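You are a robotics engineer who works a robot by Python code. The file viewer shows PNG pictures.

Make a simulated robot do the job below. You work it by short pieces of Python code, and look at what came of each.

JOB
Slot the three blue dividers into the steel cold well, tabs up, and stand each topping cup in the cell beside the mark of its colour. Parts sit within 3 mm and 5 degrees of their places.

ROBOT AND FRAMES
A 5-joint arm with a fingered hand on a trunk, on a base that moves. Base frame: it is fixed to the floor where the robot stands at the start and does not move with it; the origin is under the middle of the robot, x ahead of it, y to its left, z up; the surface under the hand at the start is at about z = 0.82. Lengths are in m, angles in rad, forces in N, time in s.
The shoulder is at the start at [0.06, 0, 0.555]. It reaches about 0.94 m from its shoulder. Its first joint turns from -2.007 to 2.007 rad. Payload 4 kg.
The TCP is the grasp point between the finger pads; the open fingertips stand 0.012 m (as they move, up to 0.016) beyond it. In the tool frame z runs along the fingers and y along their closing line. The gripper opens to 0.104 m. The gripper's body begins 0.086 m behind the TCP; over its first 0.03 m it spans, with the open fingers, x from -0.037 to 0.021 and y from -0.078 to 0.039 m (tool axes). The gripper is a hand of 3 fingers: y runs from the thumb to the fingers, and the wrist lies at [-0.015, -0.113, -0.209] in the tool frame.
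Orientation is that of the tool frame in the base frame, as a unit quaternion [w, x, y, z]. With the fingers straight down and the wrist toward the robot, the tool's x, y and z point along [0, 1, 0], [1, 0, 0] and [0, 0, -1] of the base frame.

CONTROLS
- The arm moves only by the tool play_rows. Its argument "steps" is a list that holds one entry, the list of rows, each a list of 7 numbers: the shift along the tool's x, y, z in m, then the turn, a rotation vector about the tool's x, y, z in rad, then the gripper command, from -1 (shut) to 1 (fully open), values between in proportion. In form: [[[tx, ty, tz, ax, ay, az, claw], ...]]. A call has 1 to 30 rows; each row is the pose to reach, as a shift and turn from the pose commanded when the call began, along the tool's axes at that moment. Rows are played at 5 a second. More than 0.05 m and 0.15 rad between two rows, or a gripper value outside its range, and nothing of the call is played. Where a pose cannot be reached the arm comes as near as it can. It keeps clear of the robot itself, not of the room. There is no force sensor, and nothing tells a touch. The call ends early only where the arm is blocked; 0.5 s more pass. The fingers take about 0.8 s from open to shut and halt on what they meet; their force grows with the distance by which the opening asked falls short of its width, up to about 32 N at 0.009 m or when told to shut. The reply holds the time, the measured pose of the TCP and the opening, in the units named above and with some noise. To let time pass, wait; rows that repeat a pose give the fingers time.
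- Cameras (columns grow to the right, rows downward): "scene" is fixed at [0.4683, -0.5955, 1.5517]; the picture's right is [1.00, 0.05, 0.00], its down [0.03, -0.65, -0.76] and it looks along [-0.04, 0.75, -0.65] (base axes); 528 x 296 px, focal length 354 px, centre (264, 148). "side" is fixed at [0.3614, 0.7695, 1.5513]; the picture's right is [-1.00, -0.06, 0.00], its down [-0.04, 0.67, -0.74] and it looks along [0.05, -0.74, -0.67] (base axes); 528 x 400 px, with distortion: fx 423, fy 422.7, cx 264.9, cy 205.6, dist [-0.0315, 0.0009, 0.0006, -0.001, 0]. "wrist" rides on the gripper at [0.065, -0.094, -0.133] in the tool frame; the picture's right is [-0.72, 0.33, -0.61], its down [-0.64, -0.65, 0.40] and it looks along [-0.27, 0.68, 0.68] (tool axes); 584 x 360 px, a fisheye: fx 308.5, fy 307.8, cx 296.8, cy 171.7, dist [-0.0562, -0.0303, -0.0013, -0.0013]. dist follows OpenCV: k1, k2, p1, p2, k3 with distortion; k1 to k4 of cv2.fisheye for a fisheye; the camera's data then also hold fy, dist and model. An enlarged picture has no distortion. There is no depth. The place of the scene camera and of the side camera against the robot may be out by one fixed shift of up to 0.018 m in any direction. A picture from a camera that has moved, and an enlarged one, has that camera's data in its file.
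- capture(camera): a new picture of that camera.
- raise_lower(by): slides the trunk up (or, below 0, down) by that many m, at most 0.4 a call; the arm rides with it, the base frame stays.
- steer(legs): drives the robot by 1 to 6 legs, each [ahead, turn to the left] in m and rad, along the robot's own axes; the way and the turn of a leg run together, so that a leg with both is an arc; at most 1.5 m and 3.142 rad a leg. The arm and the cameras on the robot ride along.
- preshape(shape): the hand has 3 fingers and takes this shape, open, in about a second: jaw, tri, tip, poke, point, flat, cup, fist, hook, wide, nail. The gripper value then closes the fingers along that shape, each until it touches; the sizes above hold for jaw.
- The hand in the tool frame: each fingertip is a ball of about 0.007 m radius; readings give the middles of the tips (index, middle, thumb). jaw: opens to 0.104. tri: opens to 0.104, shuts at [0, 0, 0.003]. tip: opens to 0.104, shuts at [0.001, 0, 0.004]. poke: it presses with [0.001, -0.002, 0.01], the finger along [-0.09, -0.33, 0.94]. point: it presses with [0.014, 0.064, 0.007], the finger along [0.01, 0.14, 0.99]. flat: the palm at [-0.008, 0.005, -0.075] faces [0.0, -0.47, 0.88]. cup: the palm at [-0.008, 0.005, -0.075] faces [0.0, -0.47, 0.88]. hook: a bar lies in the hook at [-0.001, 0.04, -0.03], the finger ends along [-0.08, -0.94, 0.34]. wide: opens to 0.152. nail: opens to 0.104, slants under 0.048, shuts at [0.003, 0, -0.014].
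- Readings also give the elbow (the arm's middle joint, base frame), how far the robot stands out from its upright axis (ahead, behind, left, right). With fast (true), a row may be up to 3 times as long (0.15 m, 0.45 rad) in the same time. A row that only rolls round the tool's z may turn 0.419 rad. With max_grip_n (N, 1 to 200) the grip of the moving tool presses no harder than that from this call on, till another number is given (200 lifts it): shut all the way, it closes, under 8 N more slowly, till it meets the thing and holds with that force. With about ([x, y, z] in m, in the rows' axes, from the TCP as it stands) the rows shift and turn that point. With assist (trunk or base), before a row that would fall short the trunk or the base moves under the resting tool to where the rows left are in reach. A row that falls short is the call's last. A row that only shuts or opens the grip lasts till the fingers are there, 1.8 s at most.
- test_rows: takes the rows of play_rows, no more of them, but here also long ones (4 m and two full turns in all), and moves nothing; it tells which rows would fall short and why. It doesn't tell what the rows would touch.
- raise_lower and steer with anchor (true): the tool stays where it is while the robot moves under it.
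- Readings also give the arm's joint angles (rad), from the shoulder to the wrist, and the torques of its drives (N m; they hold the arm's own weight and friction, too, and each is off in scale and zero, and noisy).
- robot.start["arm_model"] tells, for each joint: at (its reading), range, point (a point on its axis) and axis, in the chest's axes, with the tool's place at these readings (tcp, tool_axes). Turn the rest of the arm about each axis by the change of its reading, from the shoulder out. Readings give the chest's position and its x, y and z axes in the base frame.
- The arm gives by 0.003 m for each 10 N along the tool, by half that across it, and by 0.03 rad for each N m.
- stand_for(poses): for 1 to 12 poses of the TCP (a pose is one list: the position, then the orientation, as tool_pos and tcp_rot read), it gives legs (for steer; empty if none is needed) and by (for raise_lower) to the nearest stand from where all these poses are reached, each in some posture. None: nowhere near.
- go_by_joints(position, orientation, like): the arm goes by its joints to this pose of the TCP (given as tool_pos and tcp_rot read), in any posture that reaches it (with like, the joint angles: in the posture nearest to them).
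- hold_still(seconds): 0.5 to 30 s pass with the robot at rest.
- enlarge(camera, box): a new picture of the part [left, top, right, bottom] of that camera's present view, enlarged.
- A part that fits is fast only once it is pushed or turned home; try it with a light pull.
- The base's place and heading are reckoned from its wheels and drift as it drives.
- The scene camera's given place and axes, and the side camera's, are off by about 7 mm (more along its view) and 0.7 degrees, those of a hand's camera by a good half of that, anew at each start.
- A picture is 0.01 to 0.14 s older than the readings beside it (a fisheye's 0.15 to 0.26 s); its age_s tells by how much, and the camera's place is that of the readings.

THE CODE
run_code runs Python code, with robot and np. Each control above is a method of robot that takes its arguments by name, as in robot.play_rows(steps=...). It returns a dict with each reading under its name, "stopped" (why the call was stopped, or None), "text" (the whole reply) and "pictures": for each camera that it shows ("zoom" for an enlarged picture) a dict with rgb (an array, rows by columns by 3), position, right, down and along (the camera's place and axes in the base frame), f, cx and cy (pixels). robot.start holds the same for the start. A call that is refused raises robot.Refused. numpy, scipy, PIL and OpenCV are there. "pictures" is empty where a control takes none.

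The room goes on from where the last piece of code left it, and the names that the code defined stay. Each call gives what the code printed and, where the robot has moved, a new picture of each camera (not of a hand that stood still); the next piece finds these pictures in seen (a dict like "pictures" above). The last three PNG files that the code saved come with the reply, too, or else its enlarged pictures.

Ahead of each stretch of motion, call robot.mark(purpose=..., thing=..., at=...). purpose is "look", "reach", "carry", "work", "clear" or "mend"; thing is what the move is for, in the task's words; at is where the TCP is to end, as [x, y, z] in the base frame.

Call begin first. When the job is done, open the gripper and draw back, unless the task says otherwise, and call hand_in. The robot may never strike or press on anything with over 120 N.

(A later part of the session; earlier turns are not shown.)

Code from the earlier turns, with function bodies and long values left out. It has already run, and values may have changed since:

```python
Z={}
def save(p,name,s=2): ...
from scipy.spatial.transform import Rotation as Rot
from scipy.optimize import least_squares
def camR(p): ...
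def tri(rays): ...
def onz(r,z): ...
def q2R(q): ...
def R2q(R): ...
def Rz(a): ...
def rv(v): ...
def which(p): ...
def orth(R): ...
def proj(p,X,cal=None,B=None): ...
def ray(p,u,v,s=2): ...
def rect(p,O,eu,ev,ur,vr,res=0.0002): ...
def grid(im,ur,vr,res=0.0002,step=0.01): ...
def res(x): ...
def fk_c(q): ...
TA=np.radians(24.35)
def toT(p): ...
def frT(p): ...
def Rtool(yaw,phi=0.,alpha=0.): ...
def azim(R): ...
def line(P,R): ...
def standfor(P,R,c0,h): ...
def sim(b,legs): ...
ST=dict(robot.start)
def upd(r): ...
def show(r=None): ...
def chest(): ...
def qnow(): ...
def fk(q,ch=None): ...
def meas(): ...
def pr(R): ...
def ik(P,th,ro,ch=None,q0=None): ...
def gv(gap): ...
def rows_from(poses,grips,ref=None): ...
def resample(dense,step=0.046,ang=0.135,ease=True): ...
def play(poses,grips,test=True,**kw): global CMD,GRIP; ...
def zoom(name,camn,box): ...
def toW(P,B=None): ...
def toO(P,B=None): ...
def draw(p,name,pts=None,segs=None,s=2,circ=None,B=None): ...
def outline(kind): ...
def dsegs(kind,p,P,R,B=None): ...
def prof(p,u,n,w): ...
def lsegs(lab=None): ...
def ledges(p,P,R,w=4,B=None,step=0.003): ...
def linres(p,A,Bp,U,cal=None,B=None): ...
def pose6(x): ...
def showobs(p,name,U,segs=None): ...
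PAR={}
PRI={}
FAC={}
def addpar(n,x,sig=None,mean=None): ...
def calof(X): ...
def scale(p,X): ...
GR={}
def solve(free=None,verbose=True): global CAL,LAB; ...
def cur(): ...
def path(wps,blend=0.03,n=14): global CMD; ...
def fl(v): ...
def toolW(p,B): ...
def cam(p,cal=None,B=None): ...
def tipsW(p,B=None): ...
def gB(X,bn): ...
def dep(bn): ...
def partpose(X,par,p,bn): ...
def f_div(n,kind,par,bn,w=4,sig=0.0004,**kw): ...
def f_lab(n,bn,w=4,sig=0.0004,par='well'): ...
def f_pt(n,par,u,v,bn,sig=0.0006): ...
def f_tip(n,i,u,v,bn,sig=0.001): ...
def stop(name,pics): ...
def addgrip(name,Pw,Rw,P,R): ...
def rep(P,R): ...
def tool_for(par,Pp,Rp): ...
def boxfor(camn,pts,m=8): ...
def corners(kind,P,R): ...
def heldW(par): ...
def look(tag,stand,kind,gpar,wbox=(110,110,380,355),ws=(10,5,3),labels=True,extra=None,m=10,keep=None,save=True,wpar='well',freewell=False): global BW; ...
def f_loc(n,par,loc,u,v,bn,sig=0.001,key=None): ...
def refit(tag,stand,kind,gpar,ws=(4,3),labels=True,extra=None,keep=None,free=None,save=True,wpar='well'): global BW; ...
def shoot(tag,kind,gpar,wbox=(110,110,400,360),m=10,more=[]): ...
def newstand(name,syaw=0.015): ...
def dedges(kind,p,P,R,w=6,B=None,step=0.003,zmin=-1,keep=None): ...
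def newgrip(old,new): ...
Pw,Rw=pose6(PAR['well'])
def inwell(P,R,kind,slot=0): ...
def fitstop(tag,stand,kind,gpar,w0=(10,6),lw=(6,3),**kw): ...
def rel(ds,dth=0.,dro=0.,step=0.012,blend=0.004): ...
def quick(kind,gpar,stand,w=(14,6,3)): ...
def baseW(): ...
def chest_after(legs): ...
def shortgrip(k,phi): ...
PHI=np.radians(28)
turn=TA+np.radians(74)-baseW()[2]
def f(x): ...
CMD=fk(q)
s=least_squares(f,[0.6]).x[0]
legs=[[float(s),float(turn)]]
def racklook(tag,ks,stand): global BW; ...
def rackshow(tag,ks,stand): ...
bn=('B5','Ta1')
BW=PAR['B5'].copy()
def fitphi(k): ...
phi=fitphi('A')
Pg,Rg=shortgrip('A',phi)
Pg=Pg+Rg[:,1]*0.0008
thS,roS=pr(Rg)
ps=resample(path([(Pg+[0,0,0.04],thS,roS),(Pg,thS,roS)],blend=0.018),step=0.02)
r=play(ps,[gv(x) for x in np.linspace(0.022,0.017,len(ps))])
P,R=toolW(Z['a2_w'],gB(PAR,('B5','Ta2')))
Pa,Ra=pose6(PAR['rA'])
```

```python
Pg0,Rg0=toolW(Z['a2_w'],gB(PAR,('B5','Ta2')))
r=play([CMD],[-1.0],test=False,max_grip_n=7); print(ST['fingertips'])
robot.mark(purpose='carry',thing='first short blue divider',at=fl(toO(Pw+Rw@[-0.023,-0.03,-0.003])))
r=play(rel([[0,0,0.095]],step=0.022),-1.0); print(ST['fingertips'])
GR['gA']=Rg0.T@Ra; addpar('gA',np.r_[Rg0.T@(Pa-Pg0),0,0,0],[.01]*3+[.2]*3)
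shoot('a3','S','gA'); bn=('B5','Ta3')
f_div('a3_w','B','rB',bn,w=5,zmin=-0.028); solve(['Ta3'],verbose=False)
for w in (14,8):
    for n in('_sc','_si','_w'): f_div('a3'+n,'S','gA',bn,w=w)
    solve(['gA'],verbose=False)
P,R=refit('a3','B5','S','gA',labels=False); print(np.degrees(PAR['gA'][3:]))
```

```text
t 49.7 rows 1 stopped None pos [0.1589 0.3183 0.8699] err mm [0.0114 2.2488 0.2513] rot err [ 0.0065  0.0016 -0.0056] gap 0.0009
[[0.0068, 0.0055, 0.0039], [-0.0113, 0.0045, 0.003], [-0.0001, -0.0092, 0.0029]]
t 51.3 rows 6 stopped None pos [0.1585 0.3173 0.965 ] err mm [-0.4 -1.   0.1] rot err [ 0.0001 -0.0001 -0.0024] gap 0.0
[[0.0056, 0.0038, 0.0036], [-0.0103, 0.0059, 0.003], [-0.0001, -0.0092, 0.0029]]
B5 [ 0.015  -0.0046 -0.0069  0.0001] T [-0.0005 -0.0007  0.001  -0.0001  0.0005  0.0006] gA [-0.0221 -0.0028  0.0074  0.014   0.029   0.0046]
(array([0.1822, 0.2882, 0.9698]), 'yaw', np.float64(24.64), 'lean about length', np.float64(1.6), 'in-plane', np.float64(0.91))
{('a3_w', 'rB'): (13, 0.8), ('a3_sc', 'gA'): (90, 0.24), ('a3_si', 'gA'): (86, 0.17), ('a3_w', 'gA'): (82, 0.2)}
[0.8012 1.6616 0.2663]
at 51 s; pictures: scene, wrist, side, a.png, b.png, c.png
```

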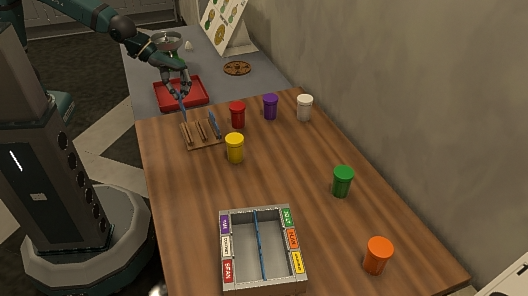

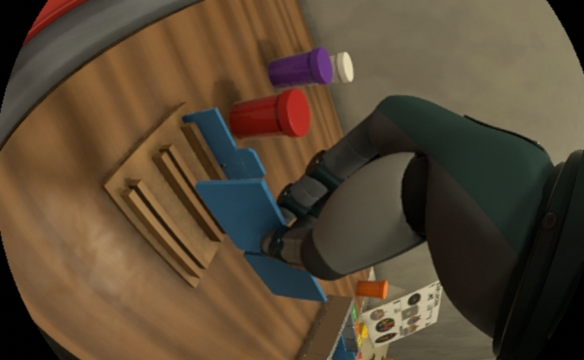

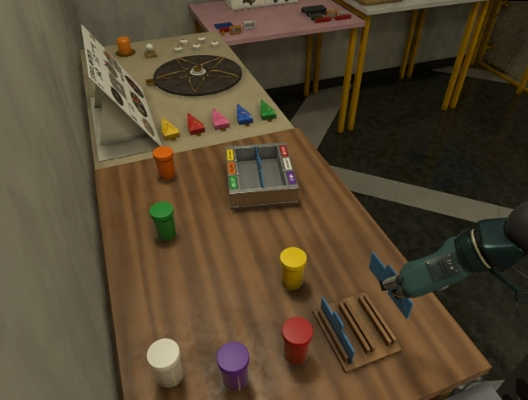

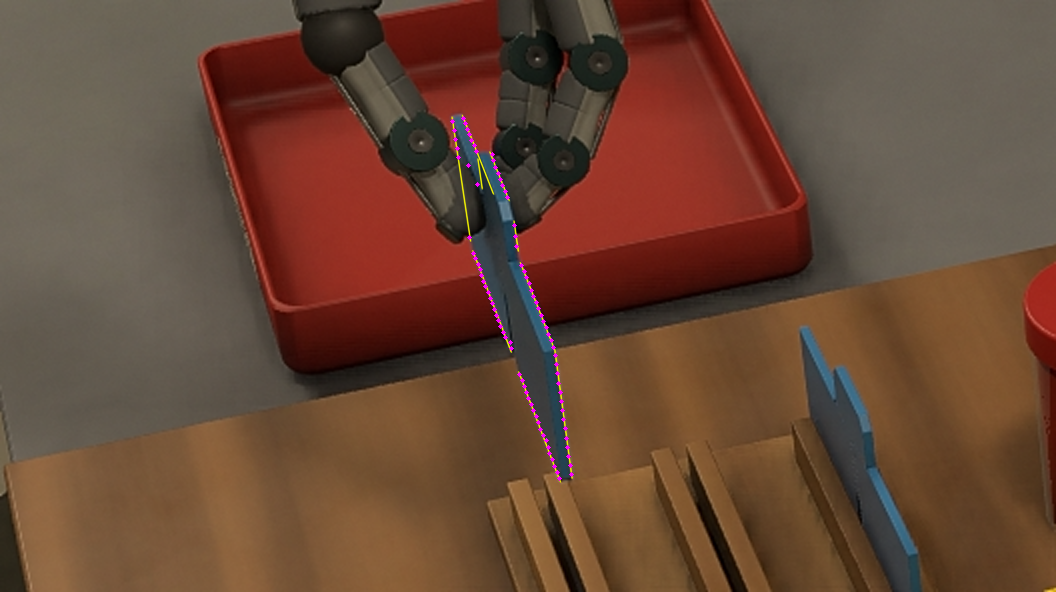

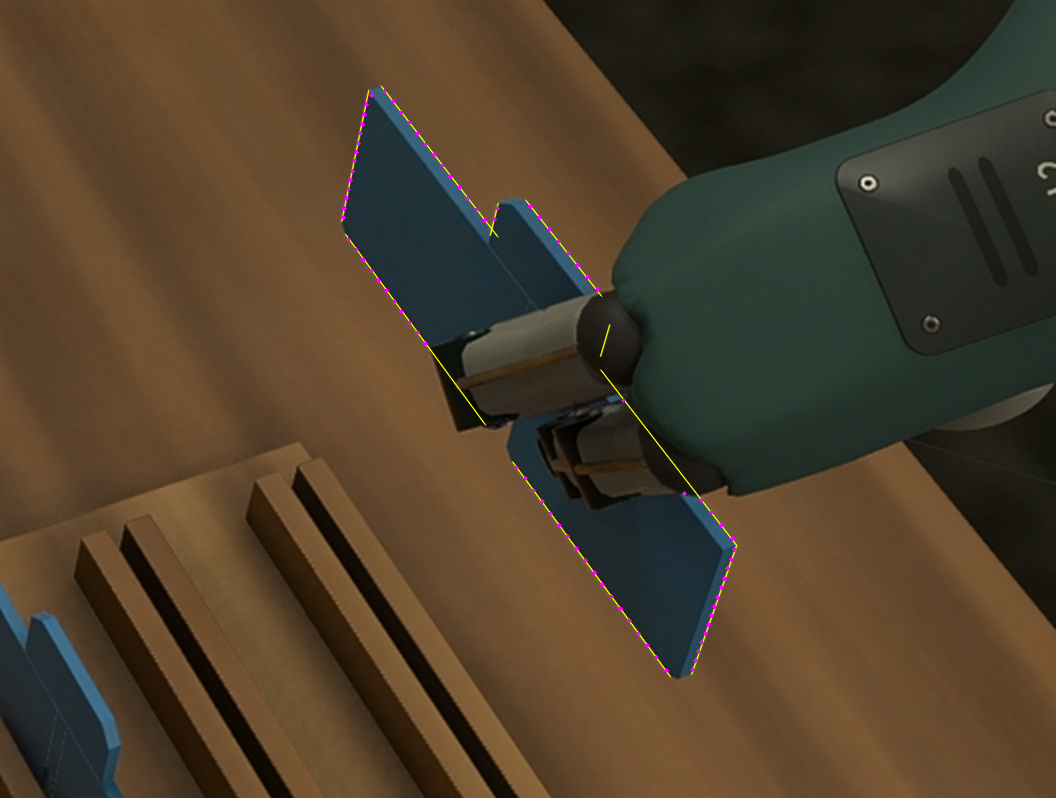

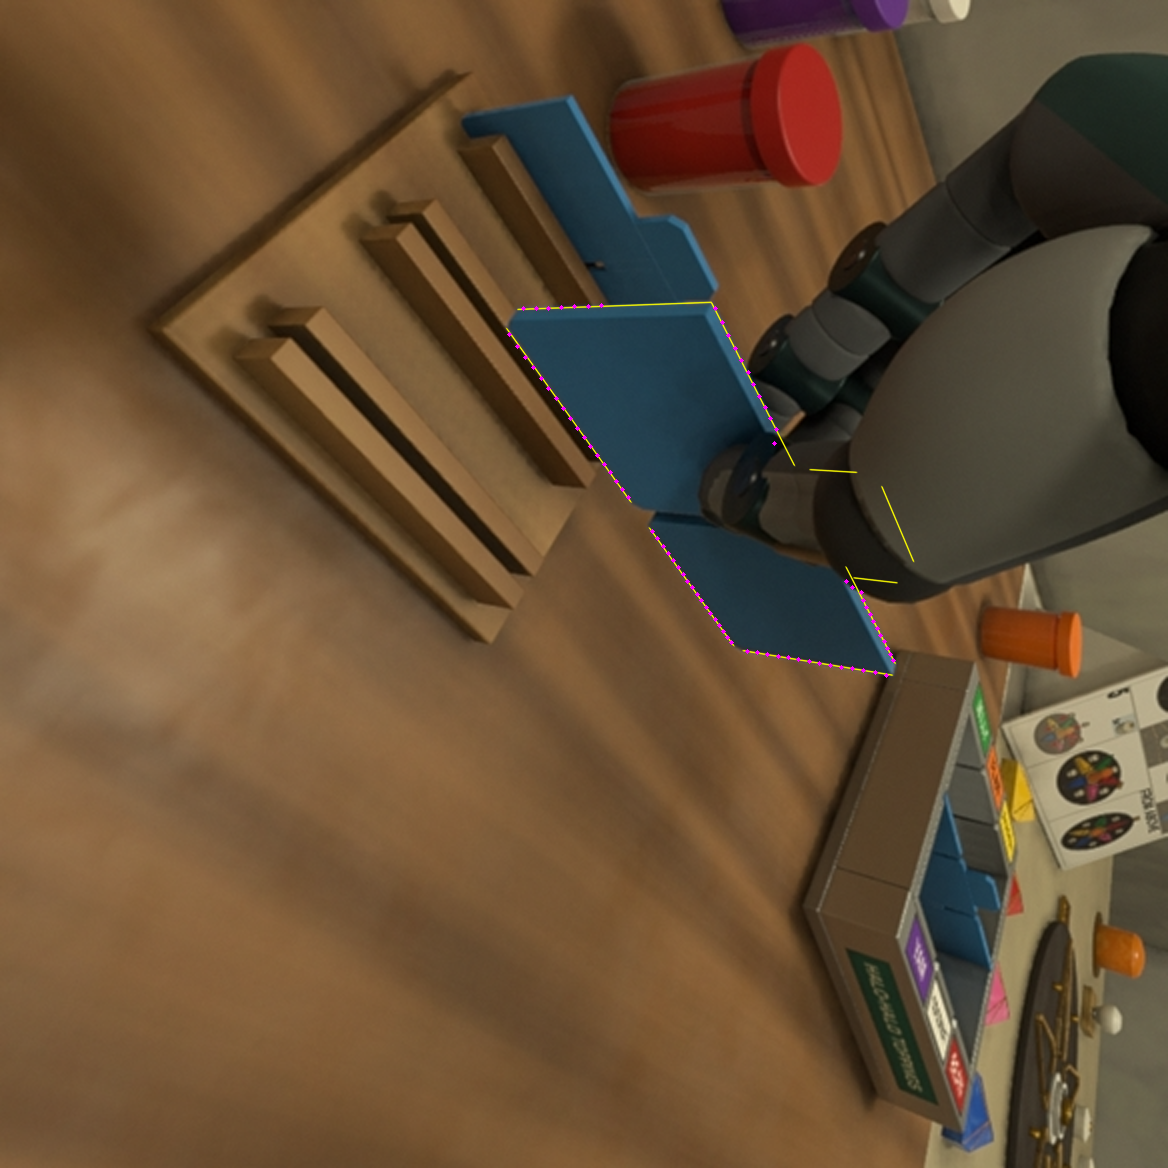

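```python
def slotpose(sg):
    Pw,Rw=pose6(PAR['well']); return Pw+Rw@[0,sg*0.03,0],Rw@Rz(np.pi/2)
Pt,Rt=tool_for('gA',*slotpose(-1))
def f(x):
    c,h=chest_after([[x[0],x[1]]]); return [standfor(Pt,Rt,c,h)[0],toT(toW(c))[0]+0.225]
x=least_squares(f,[-1.3,0.5]).x; legs=[[float(x[0]),float(x[1])]]; ch=chest_after(legs)
print(legs,toT(baseW()),toT(toW(ch[0])),np.degrees(ch[1]+BW[2]-TA),standfor(Pt,Rt,*ch),ik(Pt,*pr(Rt),ch=ch),ik(Pt+[0,0,0.09],*pr(Rt),ch=ch))
for t in np.linspace(0,1,6):
    c=chest_after([[x[0]*t,x[1]*t]]); print(toT(toW(c[0])),toT(toW(fk(qnow(),c)[0])))
robot.mark(purpose='carry',thing='first short blue divider',at=fl(Pt))
r=upd(robot.steer(legs=legs)); show(r); print(standfor(Pt,Rt,*chest())); quick('S','gA','B5')
```

```text
[[-1.3892166455645316, 0.5300917924398936]] [-0.1993  0.479 ] [-0.225  -0.8938] 104.11446155211853 (np.float64(-3.8979889002515815e-12), np.float64(0.604937162248779), np.float64(-61.04550300829191)) [ 1.0654  0.7835  1.2077  0.3148 -0.7502] [ 1.0654  0.714   1.0702  0.5218 -0.7502]
[-0.1993  0.479 ] [0.2881 0.2119]
[-0.2628  0.2086] [ 0.2502 -0.0054]
[-0.2974 -0.0669] [ 0.2354 -0.2254]
[-0.3026 -0.3446] [ 0.244  -0.4458]
[-0.2784 -0.6212] [ 0.2758 -0.6641]
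[-0.225  -0.8938] [ 0.3306 -0.8777]
stopped None; t 58.4; tool_pos [0.6737, -0.6671, 0.9648]; tcp_rot [0.244, 0.282, 0.925, -0.074]; finger_gap 0.0; joint angles [1.869, 0.171, 0.0, 1.871, 0.0, 0.297, -0.754]; robot x, y, heading [0.1812, -0.9228, 2.267]; chest position [0.1795, -0.9226, 0.9541]; stands out [0.286, 0.286, 0.326, 0.588]; 
(np.float64(0.0343109424271827), np.float64(0.6003951256559619), np.float64(-62.26074794378029))
58.4 pos [-22.1  -2.3   7.7] inplane,lean,yaw [ 0.83  3.59 -0.13] fit 0.09 [[6.0, 4.8, 4.3], [-10.8, 6.6, 4.2], [-0.1, -9.2, 2.9]]
at 58 s; pictures: scene, wrist, side, 140_zoom.png
```

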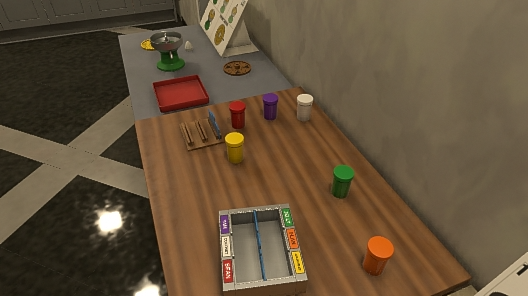

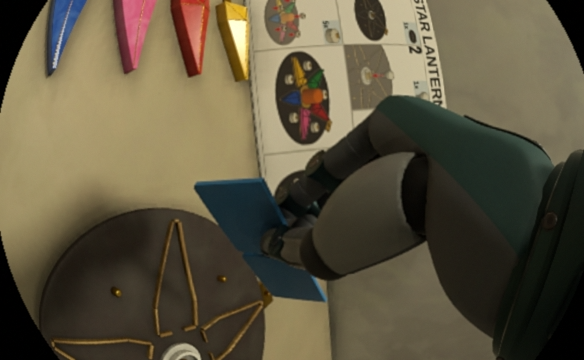

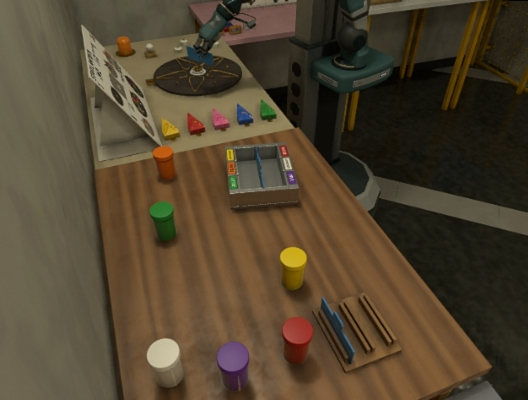

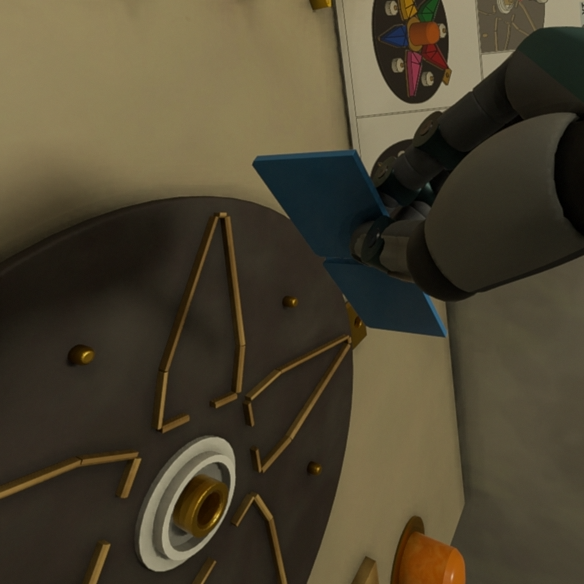

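```python
newstand('B6',0.03); newgrip('gq','gA2')
P,R=heldW('gA2'); zoom('a4_si','side',boxfor('side',corners('S',P,R),14)); zoom('a4_w','wrist',(0,0,330,300)); stop('Ta4',['a4_si','a4_w'])
for n,fn in(('a4_si','a'),('a4_w','b')):
    draw(Z[n],fn+'.png',segs=[(P+R@a,P+R@b) for a,b,_ in dsegs('S',Z[n],P,R)]+([(Pw+Rw@a,Pw+Rw@b) for a,b,_ in lsegs()] if n=='a4_w' else []))
print(Z['a4_w']['f'])
```

```text
136.1
at 58 s; pictures: a.png, b.png
```

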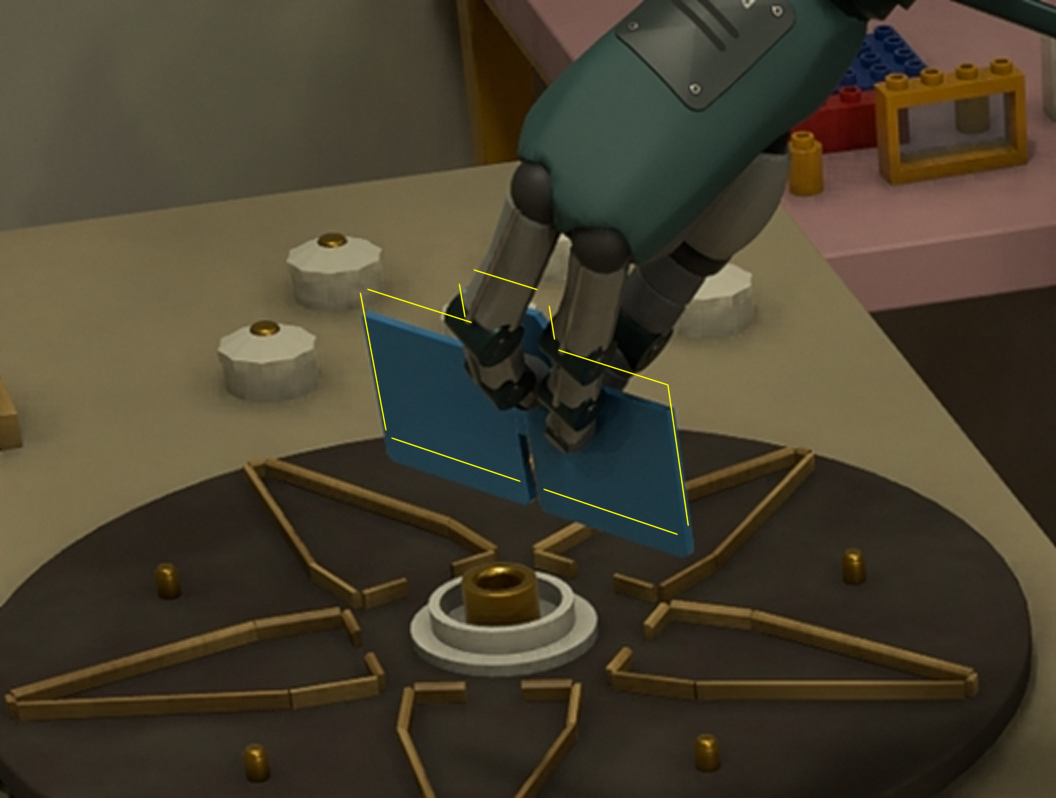

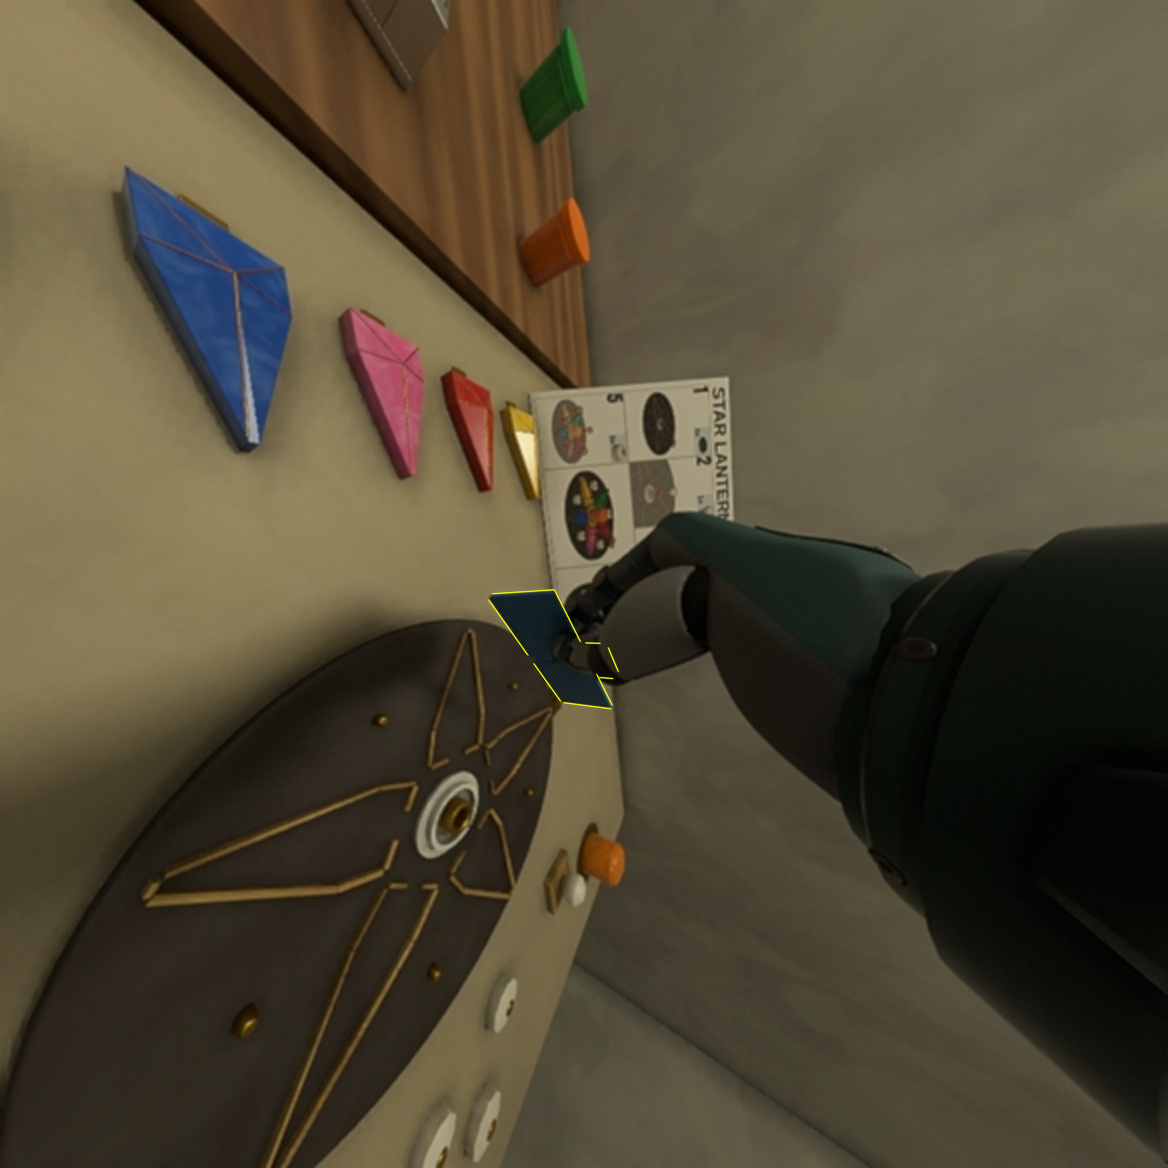

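```python
bn=('B6','Ta4'); PRI['gA2']=(PAR['gA2'].copy(),np.array([.0005]*3+[.003]*3))
f_pt('a4_w','orange',579,231,bn,0.004); f_pt('a4_w','green',577,68,bn,0.004)
for loc,u,v in [([0,-0.062,0],364,315),([0,0.062,0],671,406)]: f_loc('a4_si','gA2',loc,u,v,bn)
solve(['B6'],verbose=False); print(PAR['B6'])
for w in (4,3):
    f_div('a4_si','S','gA2',bn,w=w); solve(['B6','Ta4'],verbose=w==3)
BW=PAR['B6'].copy(); Pt,Rt=tool_for('gA2',*slotpose(-1)); print(standfor(Pt,Rt,*chest()),toT(baseW()))
```

```text
[ 0.0072  0.0065 -0.0006 -0.    ]
B6 [ 0.0072  0.0081 -0.0011 -0.    ] +- [1.608  2.4122 2.3773 0.4424]
Ta4 [ 0.      0.      0.      0.     -0.0003 -0.    ] +- [0.4866 0.5    0.4571 1.7058 1.1903 1.9054]
{('a4_w', 'orange'): (2, 0.25), ('a4_w', 'green'): (2, 0.16), ('a4_si', 'loc[0, -0.062, 0]'): (2, 0.55), ('a4_si', 'loc[0, 0.062, 0]'): (2, 0.79), ('a4_si', 'gA2'): (88, 0.06)}
(np.float64(0.004992467614586743), np.float64(0.5969699329755787), np.float64(-61.28574595276968)) [-0.208  -0.9098]
at 58 s; pictures: none, as the robot has not moved
```

```python
th,ro=pr(Rt)
robot.mark(purpose='carry',thing='first short blue divider',at=fl(Pt))
ps=resample(path([(Pt+[0,0,0.092],th,ro),(Pt+[0,0,0.055],th,ro)],blend=0.05),step=0.042)
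r=play(ps,-1.0); print(ST['fingertips'])
newstand('B7'); newgrip('gA2','gA3'); shoot('a5','S','gA3',wbox=(110,80,400,360),m=16)
for n,fn in zip(['a5_sc','a5_si','a5_w'],'abc'):
    P,R=partpose(PAR,'gA3',Z[n],('B7','Ta5')); showobs(Z[n],fn+'.png',[],[(P+R@a,P+R@b) for a,b,_ in dsegs('S',Z[n],P,R)]+[(Pw+Rw@a,Pw+Rw@b) for a,b,_ in lsegs()])
```

```text
t 62.5 rows 15 stopped None pos [ 0.4197 -0.1777  0.9293] err mm [-1.4686 -1.785   1.0078] rot err [0.0017 0.002  0.0001] gap 0.0
[[0.006, 0.0048, 0.0043], [-0.0108, 0.0066, 0.0042], [-0.0001, -0.0092, 0.0029]]
at 62 s; pictures: scene, wrist, side, a.png, b.png, c.png
```

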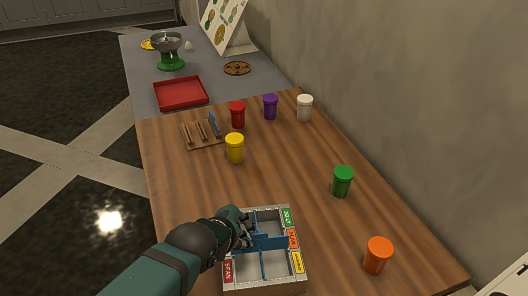

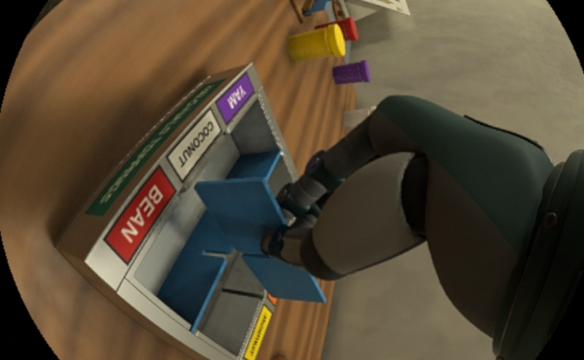

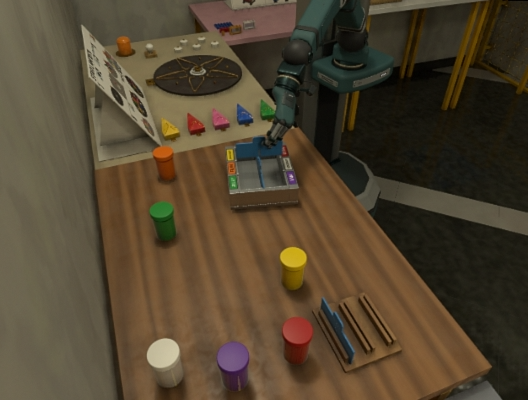

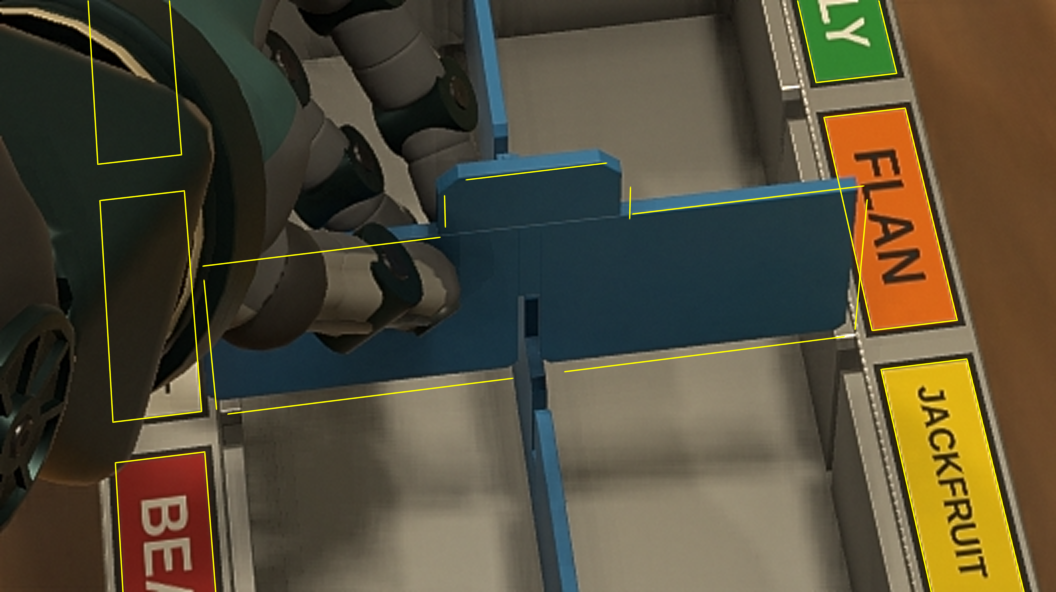

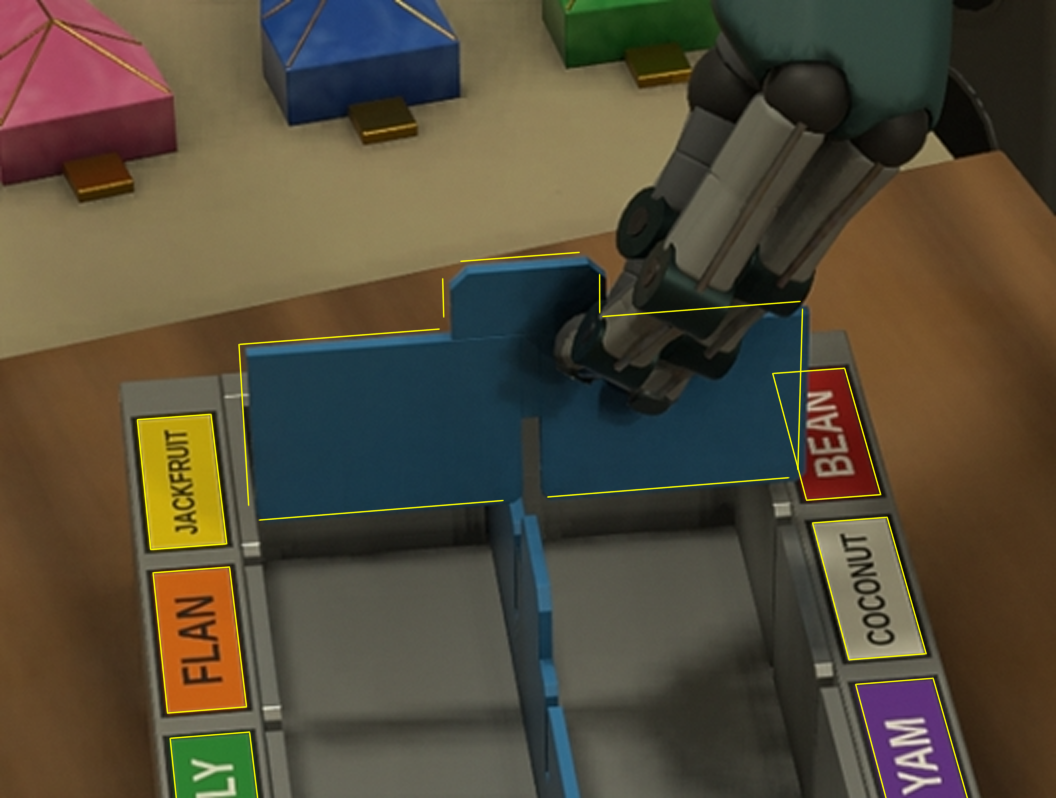

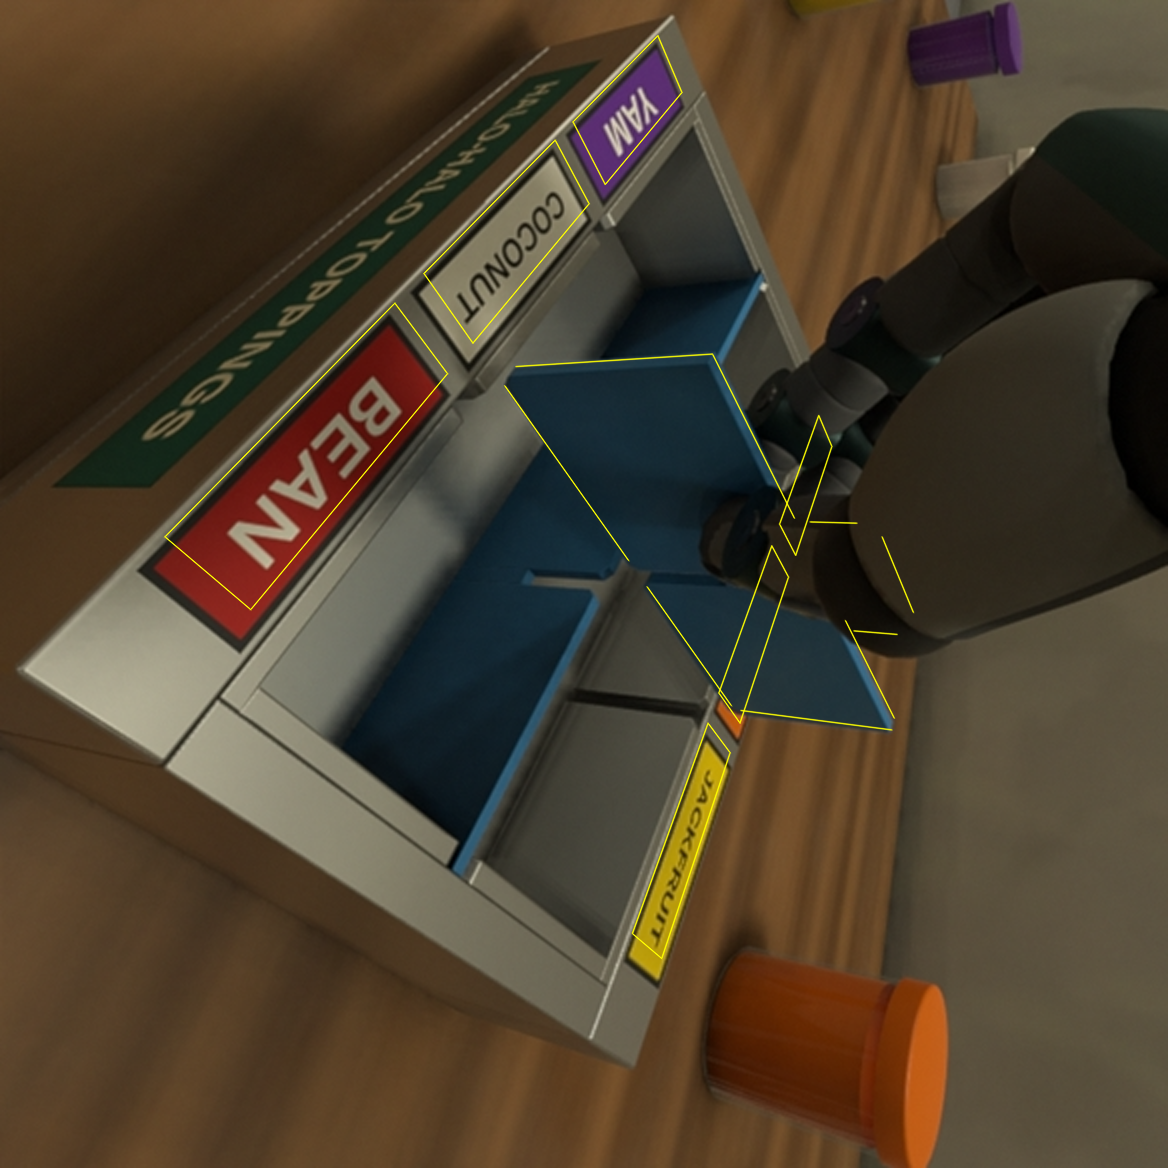

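```python
def fitstop2(tag,stand,kind,gpar,w0=(12,6),keep=None,**kw):
    bn=(stand,'T'+tag)
    f_div(tag+'_w',kind,gpar,bn,w=6,keep=keep); solve([gpar],verbose=False)
    for w in w0:
        for n in('_sc','_si'): f_div(tag+n,kind,gpar,bn,w=w,keep=keep)
        solve([stand,'T'+tag,gpar],verbose=False)
    P,R=refit(tag,stand,kind,gpar,ws=(4,3,3),keep=keep,**kw); inwell(P,R,kind); return P,R
P,R=fitstop2('a5','B7','S','gA3')
Pt,Rt=tool_for('gA3',*slotpose(-1)); print(standfor(Pt,Rt,*chest()),pr(Rt),pr(meas()[1]))
```

```text
B7 [ 0.0042  0.0107  0.0007 -0.0001] T [ 0.     -0.      0.0001  0.0005 -0.0005 -0.0004] gA3 [-0.0232 -0.0034  0.0072  0.0195  0.0746 -0.0122]
(array([ 0.4486, -0.1655,  0.9338]), 'yaw', np.float64(100.83), 'lean about length', np.float64(0.57), 'in-plane', np.float64(0.37))
{('a5_w', 'gA3'): (67, 0.37), ('a5_sc', 'gA3'): (83, 0.33), ('a5_si', 'gA3'): (92, 0.21), ('a5_w', 'well'): (182, 0.14)}
+end bottom mm [-64.61 -28.94  11.54] top [-64.32 -28.49  56.54]
-end bottom mm [ 59.38 -29.14  10.74] top [ 59.68 -28.69  55.74]
(np.float64(-0.005988801202585521), np.float64(0.5980773973374769), np.float64(-60.80353490255909)) (np.float64(2.264484416221774), -0.7243719505686612) (np.float64(2.276586546205955), -0.7234247330557916)
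at 62 s; pictures: a.png, b.png, c.png
```

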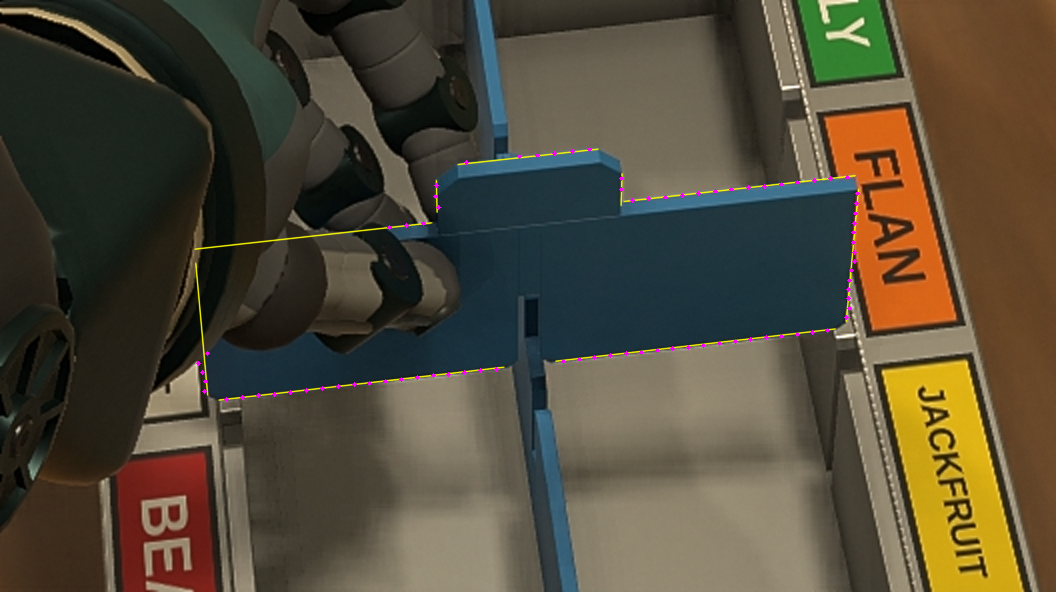

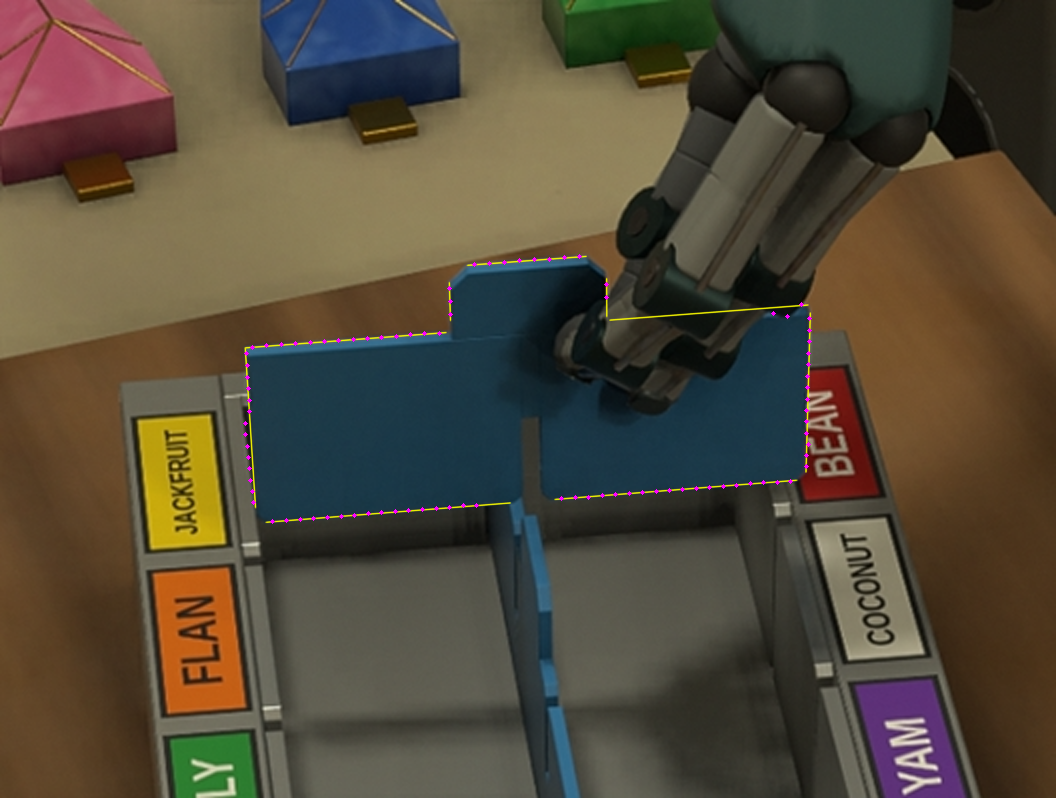

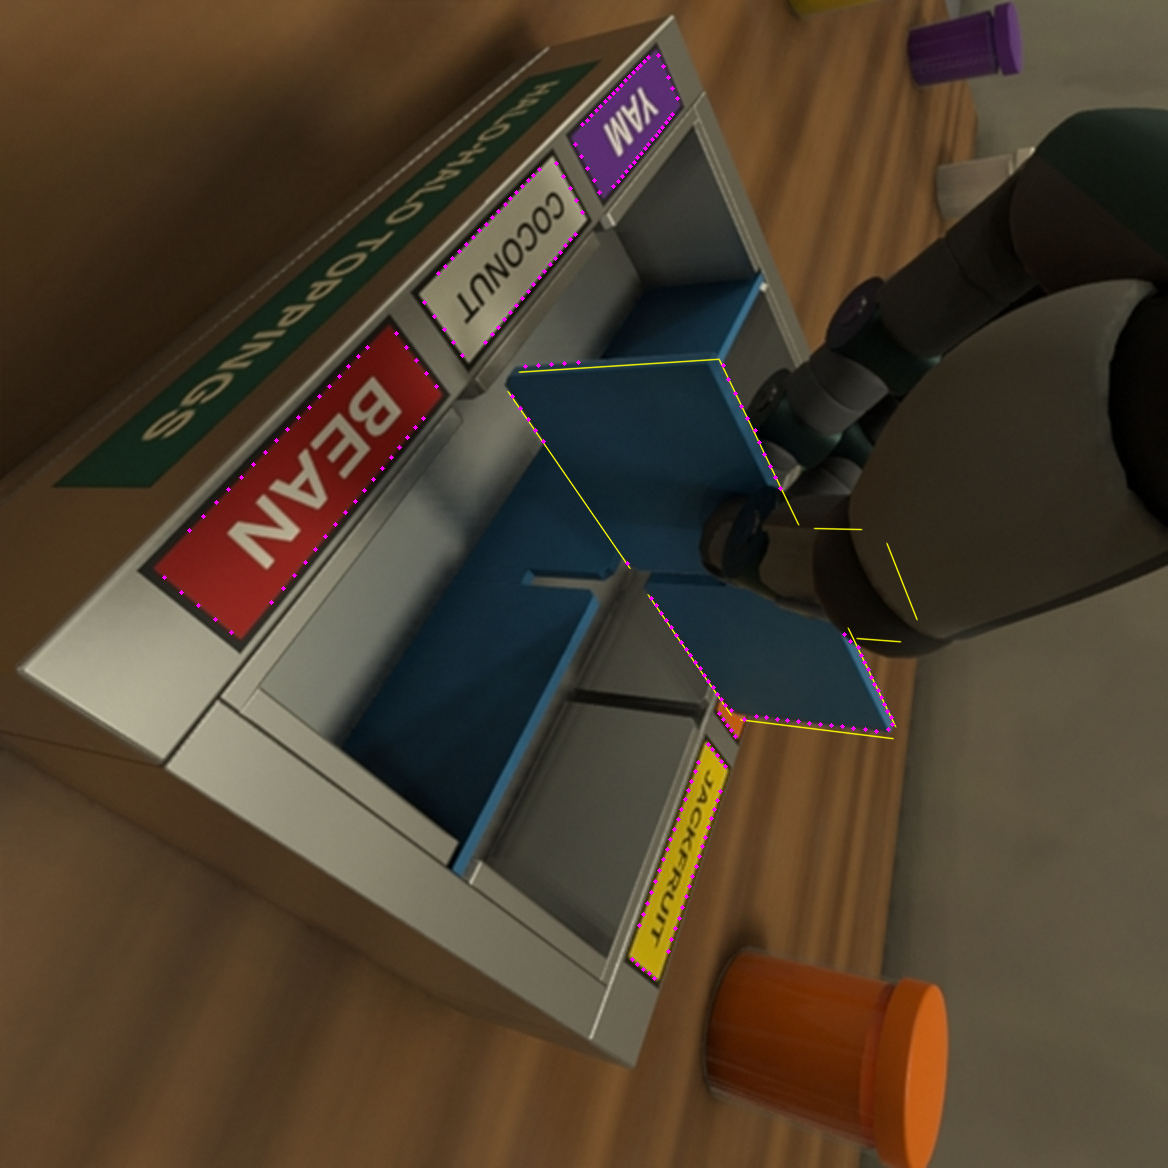

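```python
def fixedfit(tag,kind,P,R,keep=None,ws=(9,5,3),m=14,save=True):
    "free pose of a divider from the two fixed cameras alone"
    cs=corners(kind,P,R); ns=[tag+'_sc',tag+'_si']; zoom(ns[0],'scene',boxfor('scene',cs,m)); zoom(ns[1],'side',boxfor('side',cs,m))
    yaw=np.arctan2(R[1,0],R[0,0]); t=Rot.from_matrix(Rz(-yaw)@R).as_rotvec(); addpar('p'+tag,np.r_[P,yaw,t[0],t[1]],[.005]*3+[.05]*3); U={}
    for w in ws:
        for n in ns: U[n]=f_div(n,kind,'p'+tag,'B0',w=w,keep=keep)
        solve(['p'+tag],verbose=False)
    P,R=pose6(PAR['p'+tag]); print(rep(P,R),{k[0]:(len(f(PAR)),round(float(np.median(np.abs(f(PAR)))),2)) for k,(f,d) in FAC.items() if k[0] in ns}); inwell(P,R,kind)
    Pw,Rw=pose6(PAR['well'])
    if save:
        for n,fn in zip(ns,'ab'): showobs(Z[n],fn+'.png',U[n],[(P+R@a,P+R@b) for a,b,_ in dsegs(kind,Z[n],P,R)]+[(Pw+Rw@a,Pw+Rw@b) for a,b,_ in lsegs()])
    return P,R
P,R=fixedfit('a5f','S',P,R,save=False)
d=Rw@np.array([0.0025,-0.0011,-0.008])
r=play(rel([d*[1,1,0.5],d],step=0.004,blend=0.002),-1.0); print(ST['fingertips'])
P,R=fixedfit('a6','S',P+d,R)
```

```text
(array([ 0.4486, -0.1655,  0.9338]), 'yaw', np.float64(100.75), 'lean about length', np.float64(0.73), 'in-plane', np.float64(0.35)) {'a5f_sc': (83, 0.14), 'a5f_si': (92, 0.21)}
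+end bottom mm [-64.64 -28.97  11.47] top [-64.37 -28.4   56.46]
-end bottom mm [ 59.35 -29.35  10.71] top [ 59.63 -28.78  55.71]
t 63.5 rows 4 stopped None pos [ 0.4224 -0.1778  0.9212] err mm [ 0.0375  0.5086 -0.1   ] rot err [ 0.0008 -0.0018  0.0029] gap 0.0
[[0.006, 0.0048, 0.0043], [-0.0108, 0.0066, 0.0042], [-0.0001, -0.0092, 0.0029]]
(array([ 0.4512, -0.1652,  0.9257]), 'yaw', np.float64(100.57), 'lean about length', np.float64(0.69), 'in-plane', np.float64(0.21)) {'a6_sc': (83, 0.19), 'a6_si': (94, 0.26)}
+end bottom mm [-61.92 -28.94   3.25] top [-61.75 -28.39  48.25]
-end bottom mm [ 62.08 -29.68   2.79] top [ 62.25 -29.14  47.79]
at 64 s; pictures: scene, wrist, side, a.png, b.png
```

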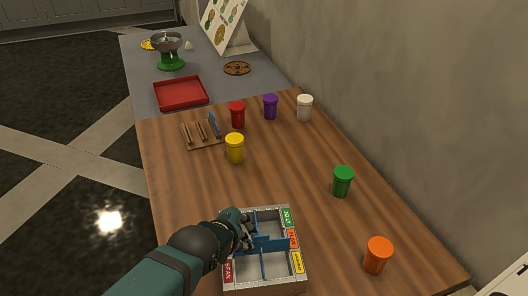

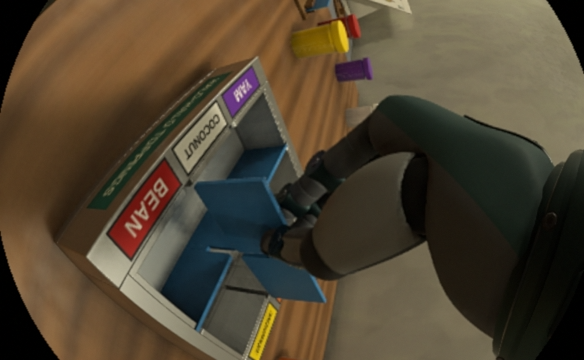

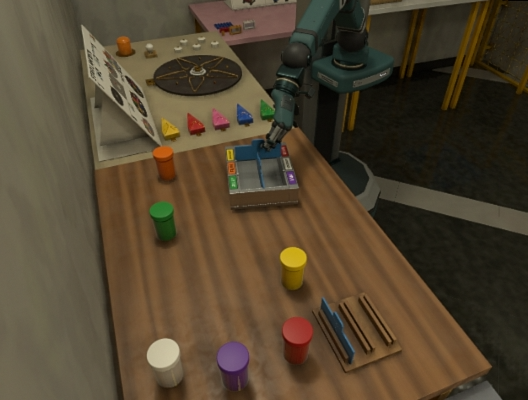

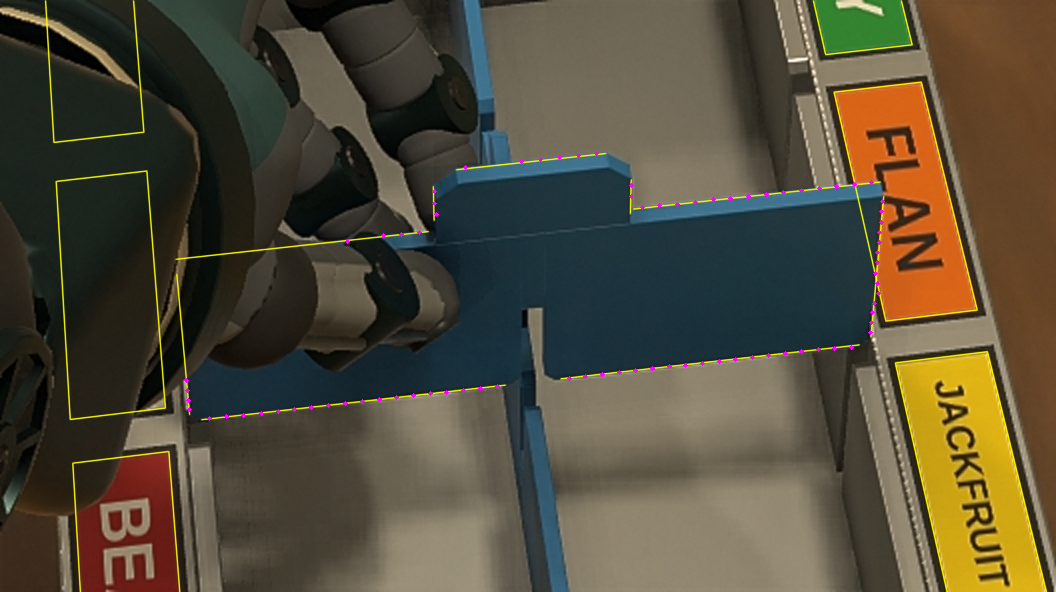

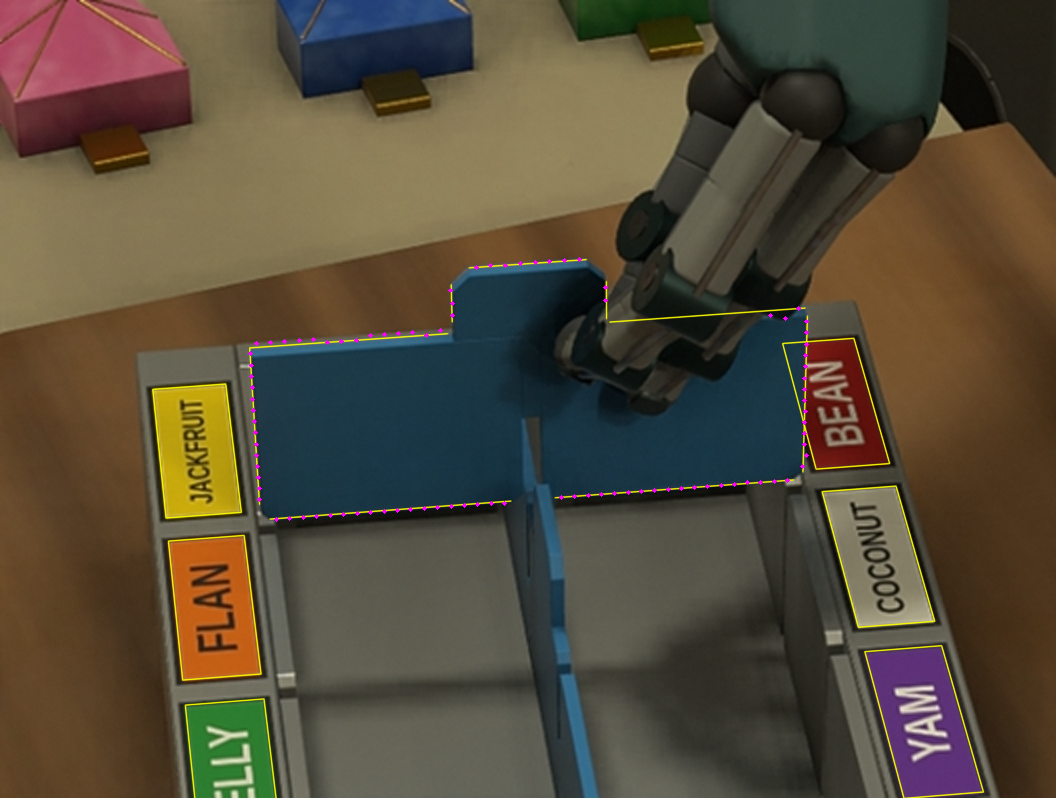

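```python
d=Rw@np.array([-0.0002,-0.0011,-0.031])
robot.mark(purpose='work',thing='first short blue divider',at=fl(meas()[0]+[0,0,-0.048]))
r=play(rel([Rw@[-0.0002,-0.0009,-0.003],d],step=0.005,blend=0.001),-1.0); print(ST['fingertips'],r['joint torques'])
P,R=fixedfit('a7','S',P+d,R,keep=lambda X:X[2]>-0.015)
```

```text
t 65.4 rows 8 stopped None pos [ 0.423  -0.1779  0.8904] err mm [0.5892 1.0178 0.2   ] rot err [0.0001 0.     0.0021] gap 0.0
[[0.0057, 0.0038, 0.0043], [-0.0108, 0.0066, 0.0042], [-0.0001, -0.0092, 0.0029]] [-0.22, -22.32, -0.77, -8.41, 0.01, -1.01, -0.01]
(array([ 0.4514, -0.1649,  0.8951]), 'yaw', np.float64(100.65), 'lean about length', np.float64(1.74), 'in-plane', np.float64(0.7)) {'a7_sc': (36, 0.2), 'a7_si': (38, 0.19)}
+end bottom mm [-62.05 -29.57 -26.85] top [-61.5  -28.21  18.13]
-end bottom mm [ 61.94 -30.21 -28.36] top [ 62.49 -28.84  16.62]
at 65 s; pictures: scene, wrist, side, a.png, b.png
```

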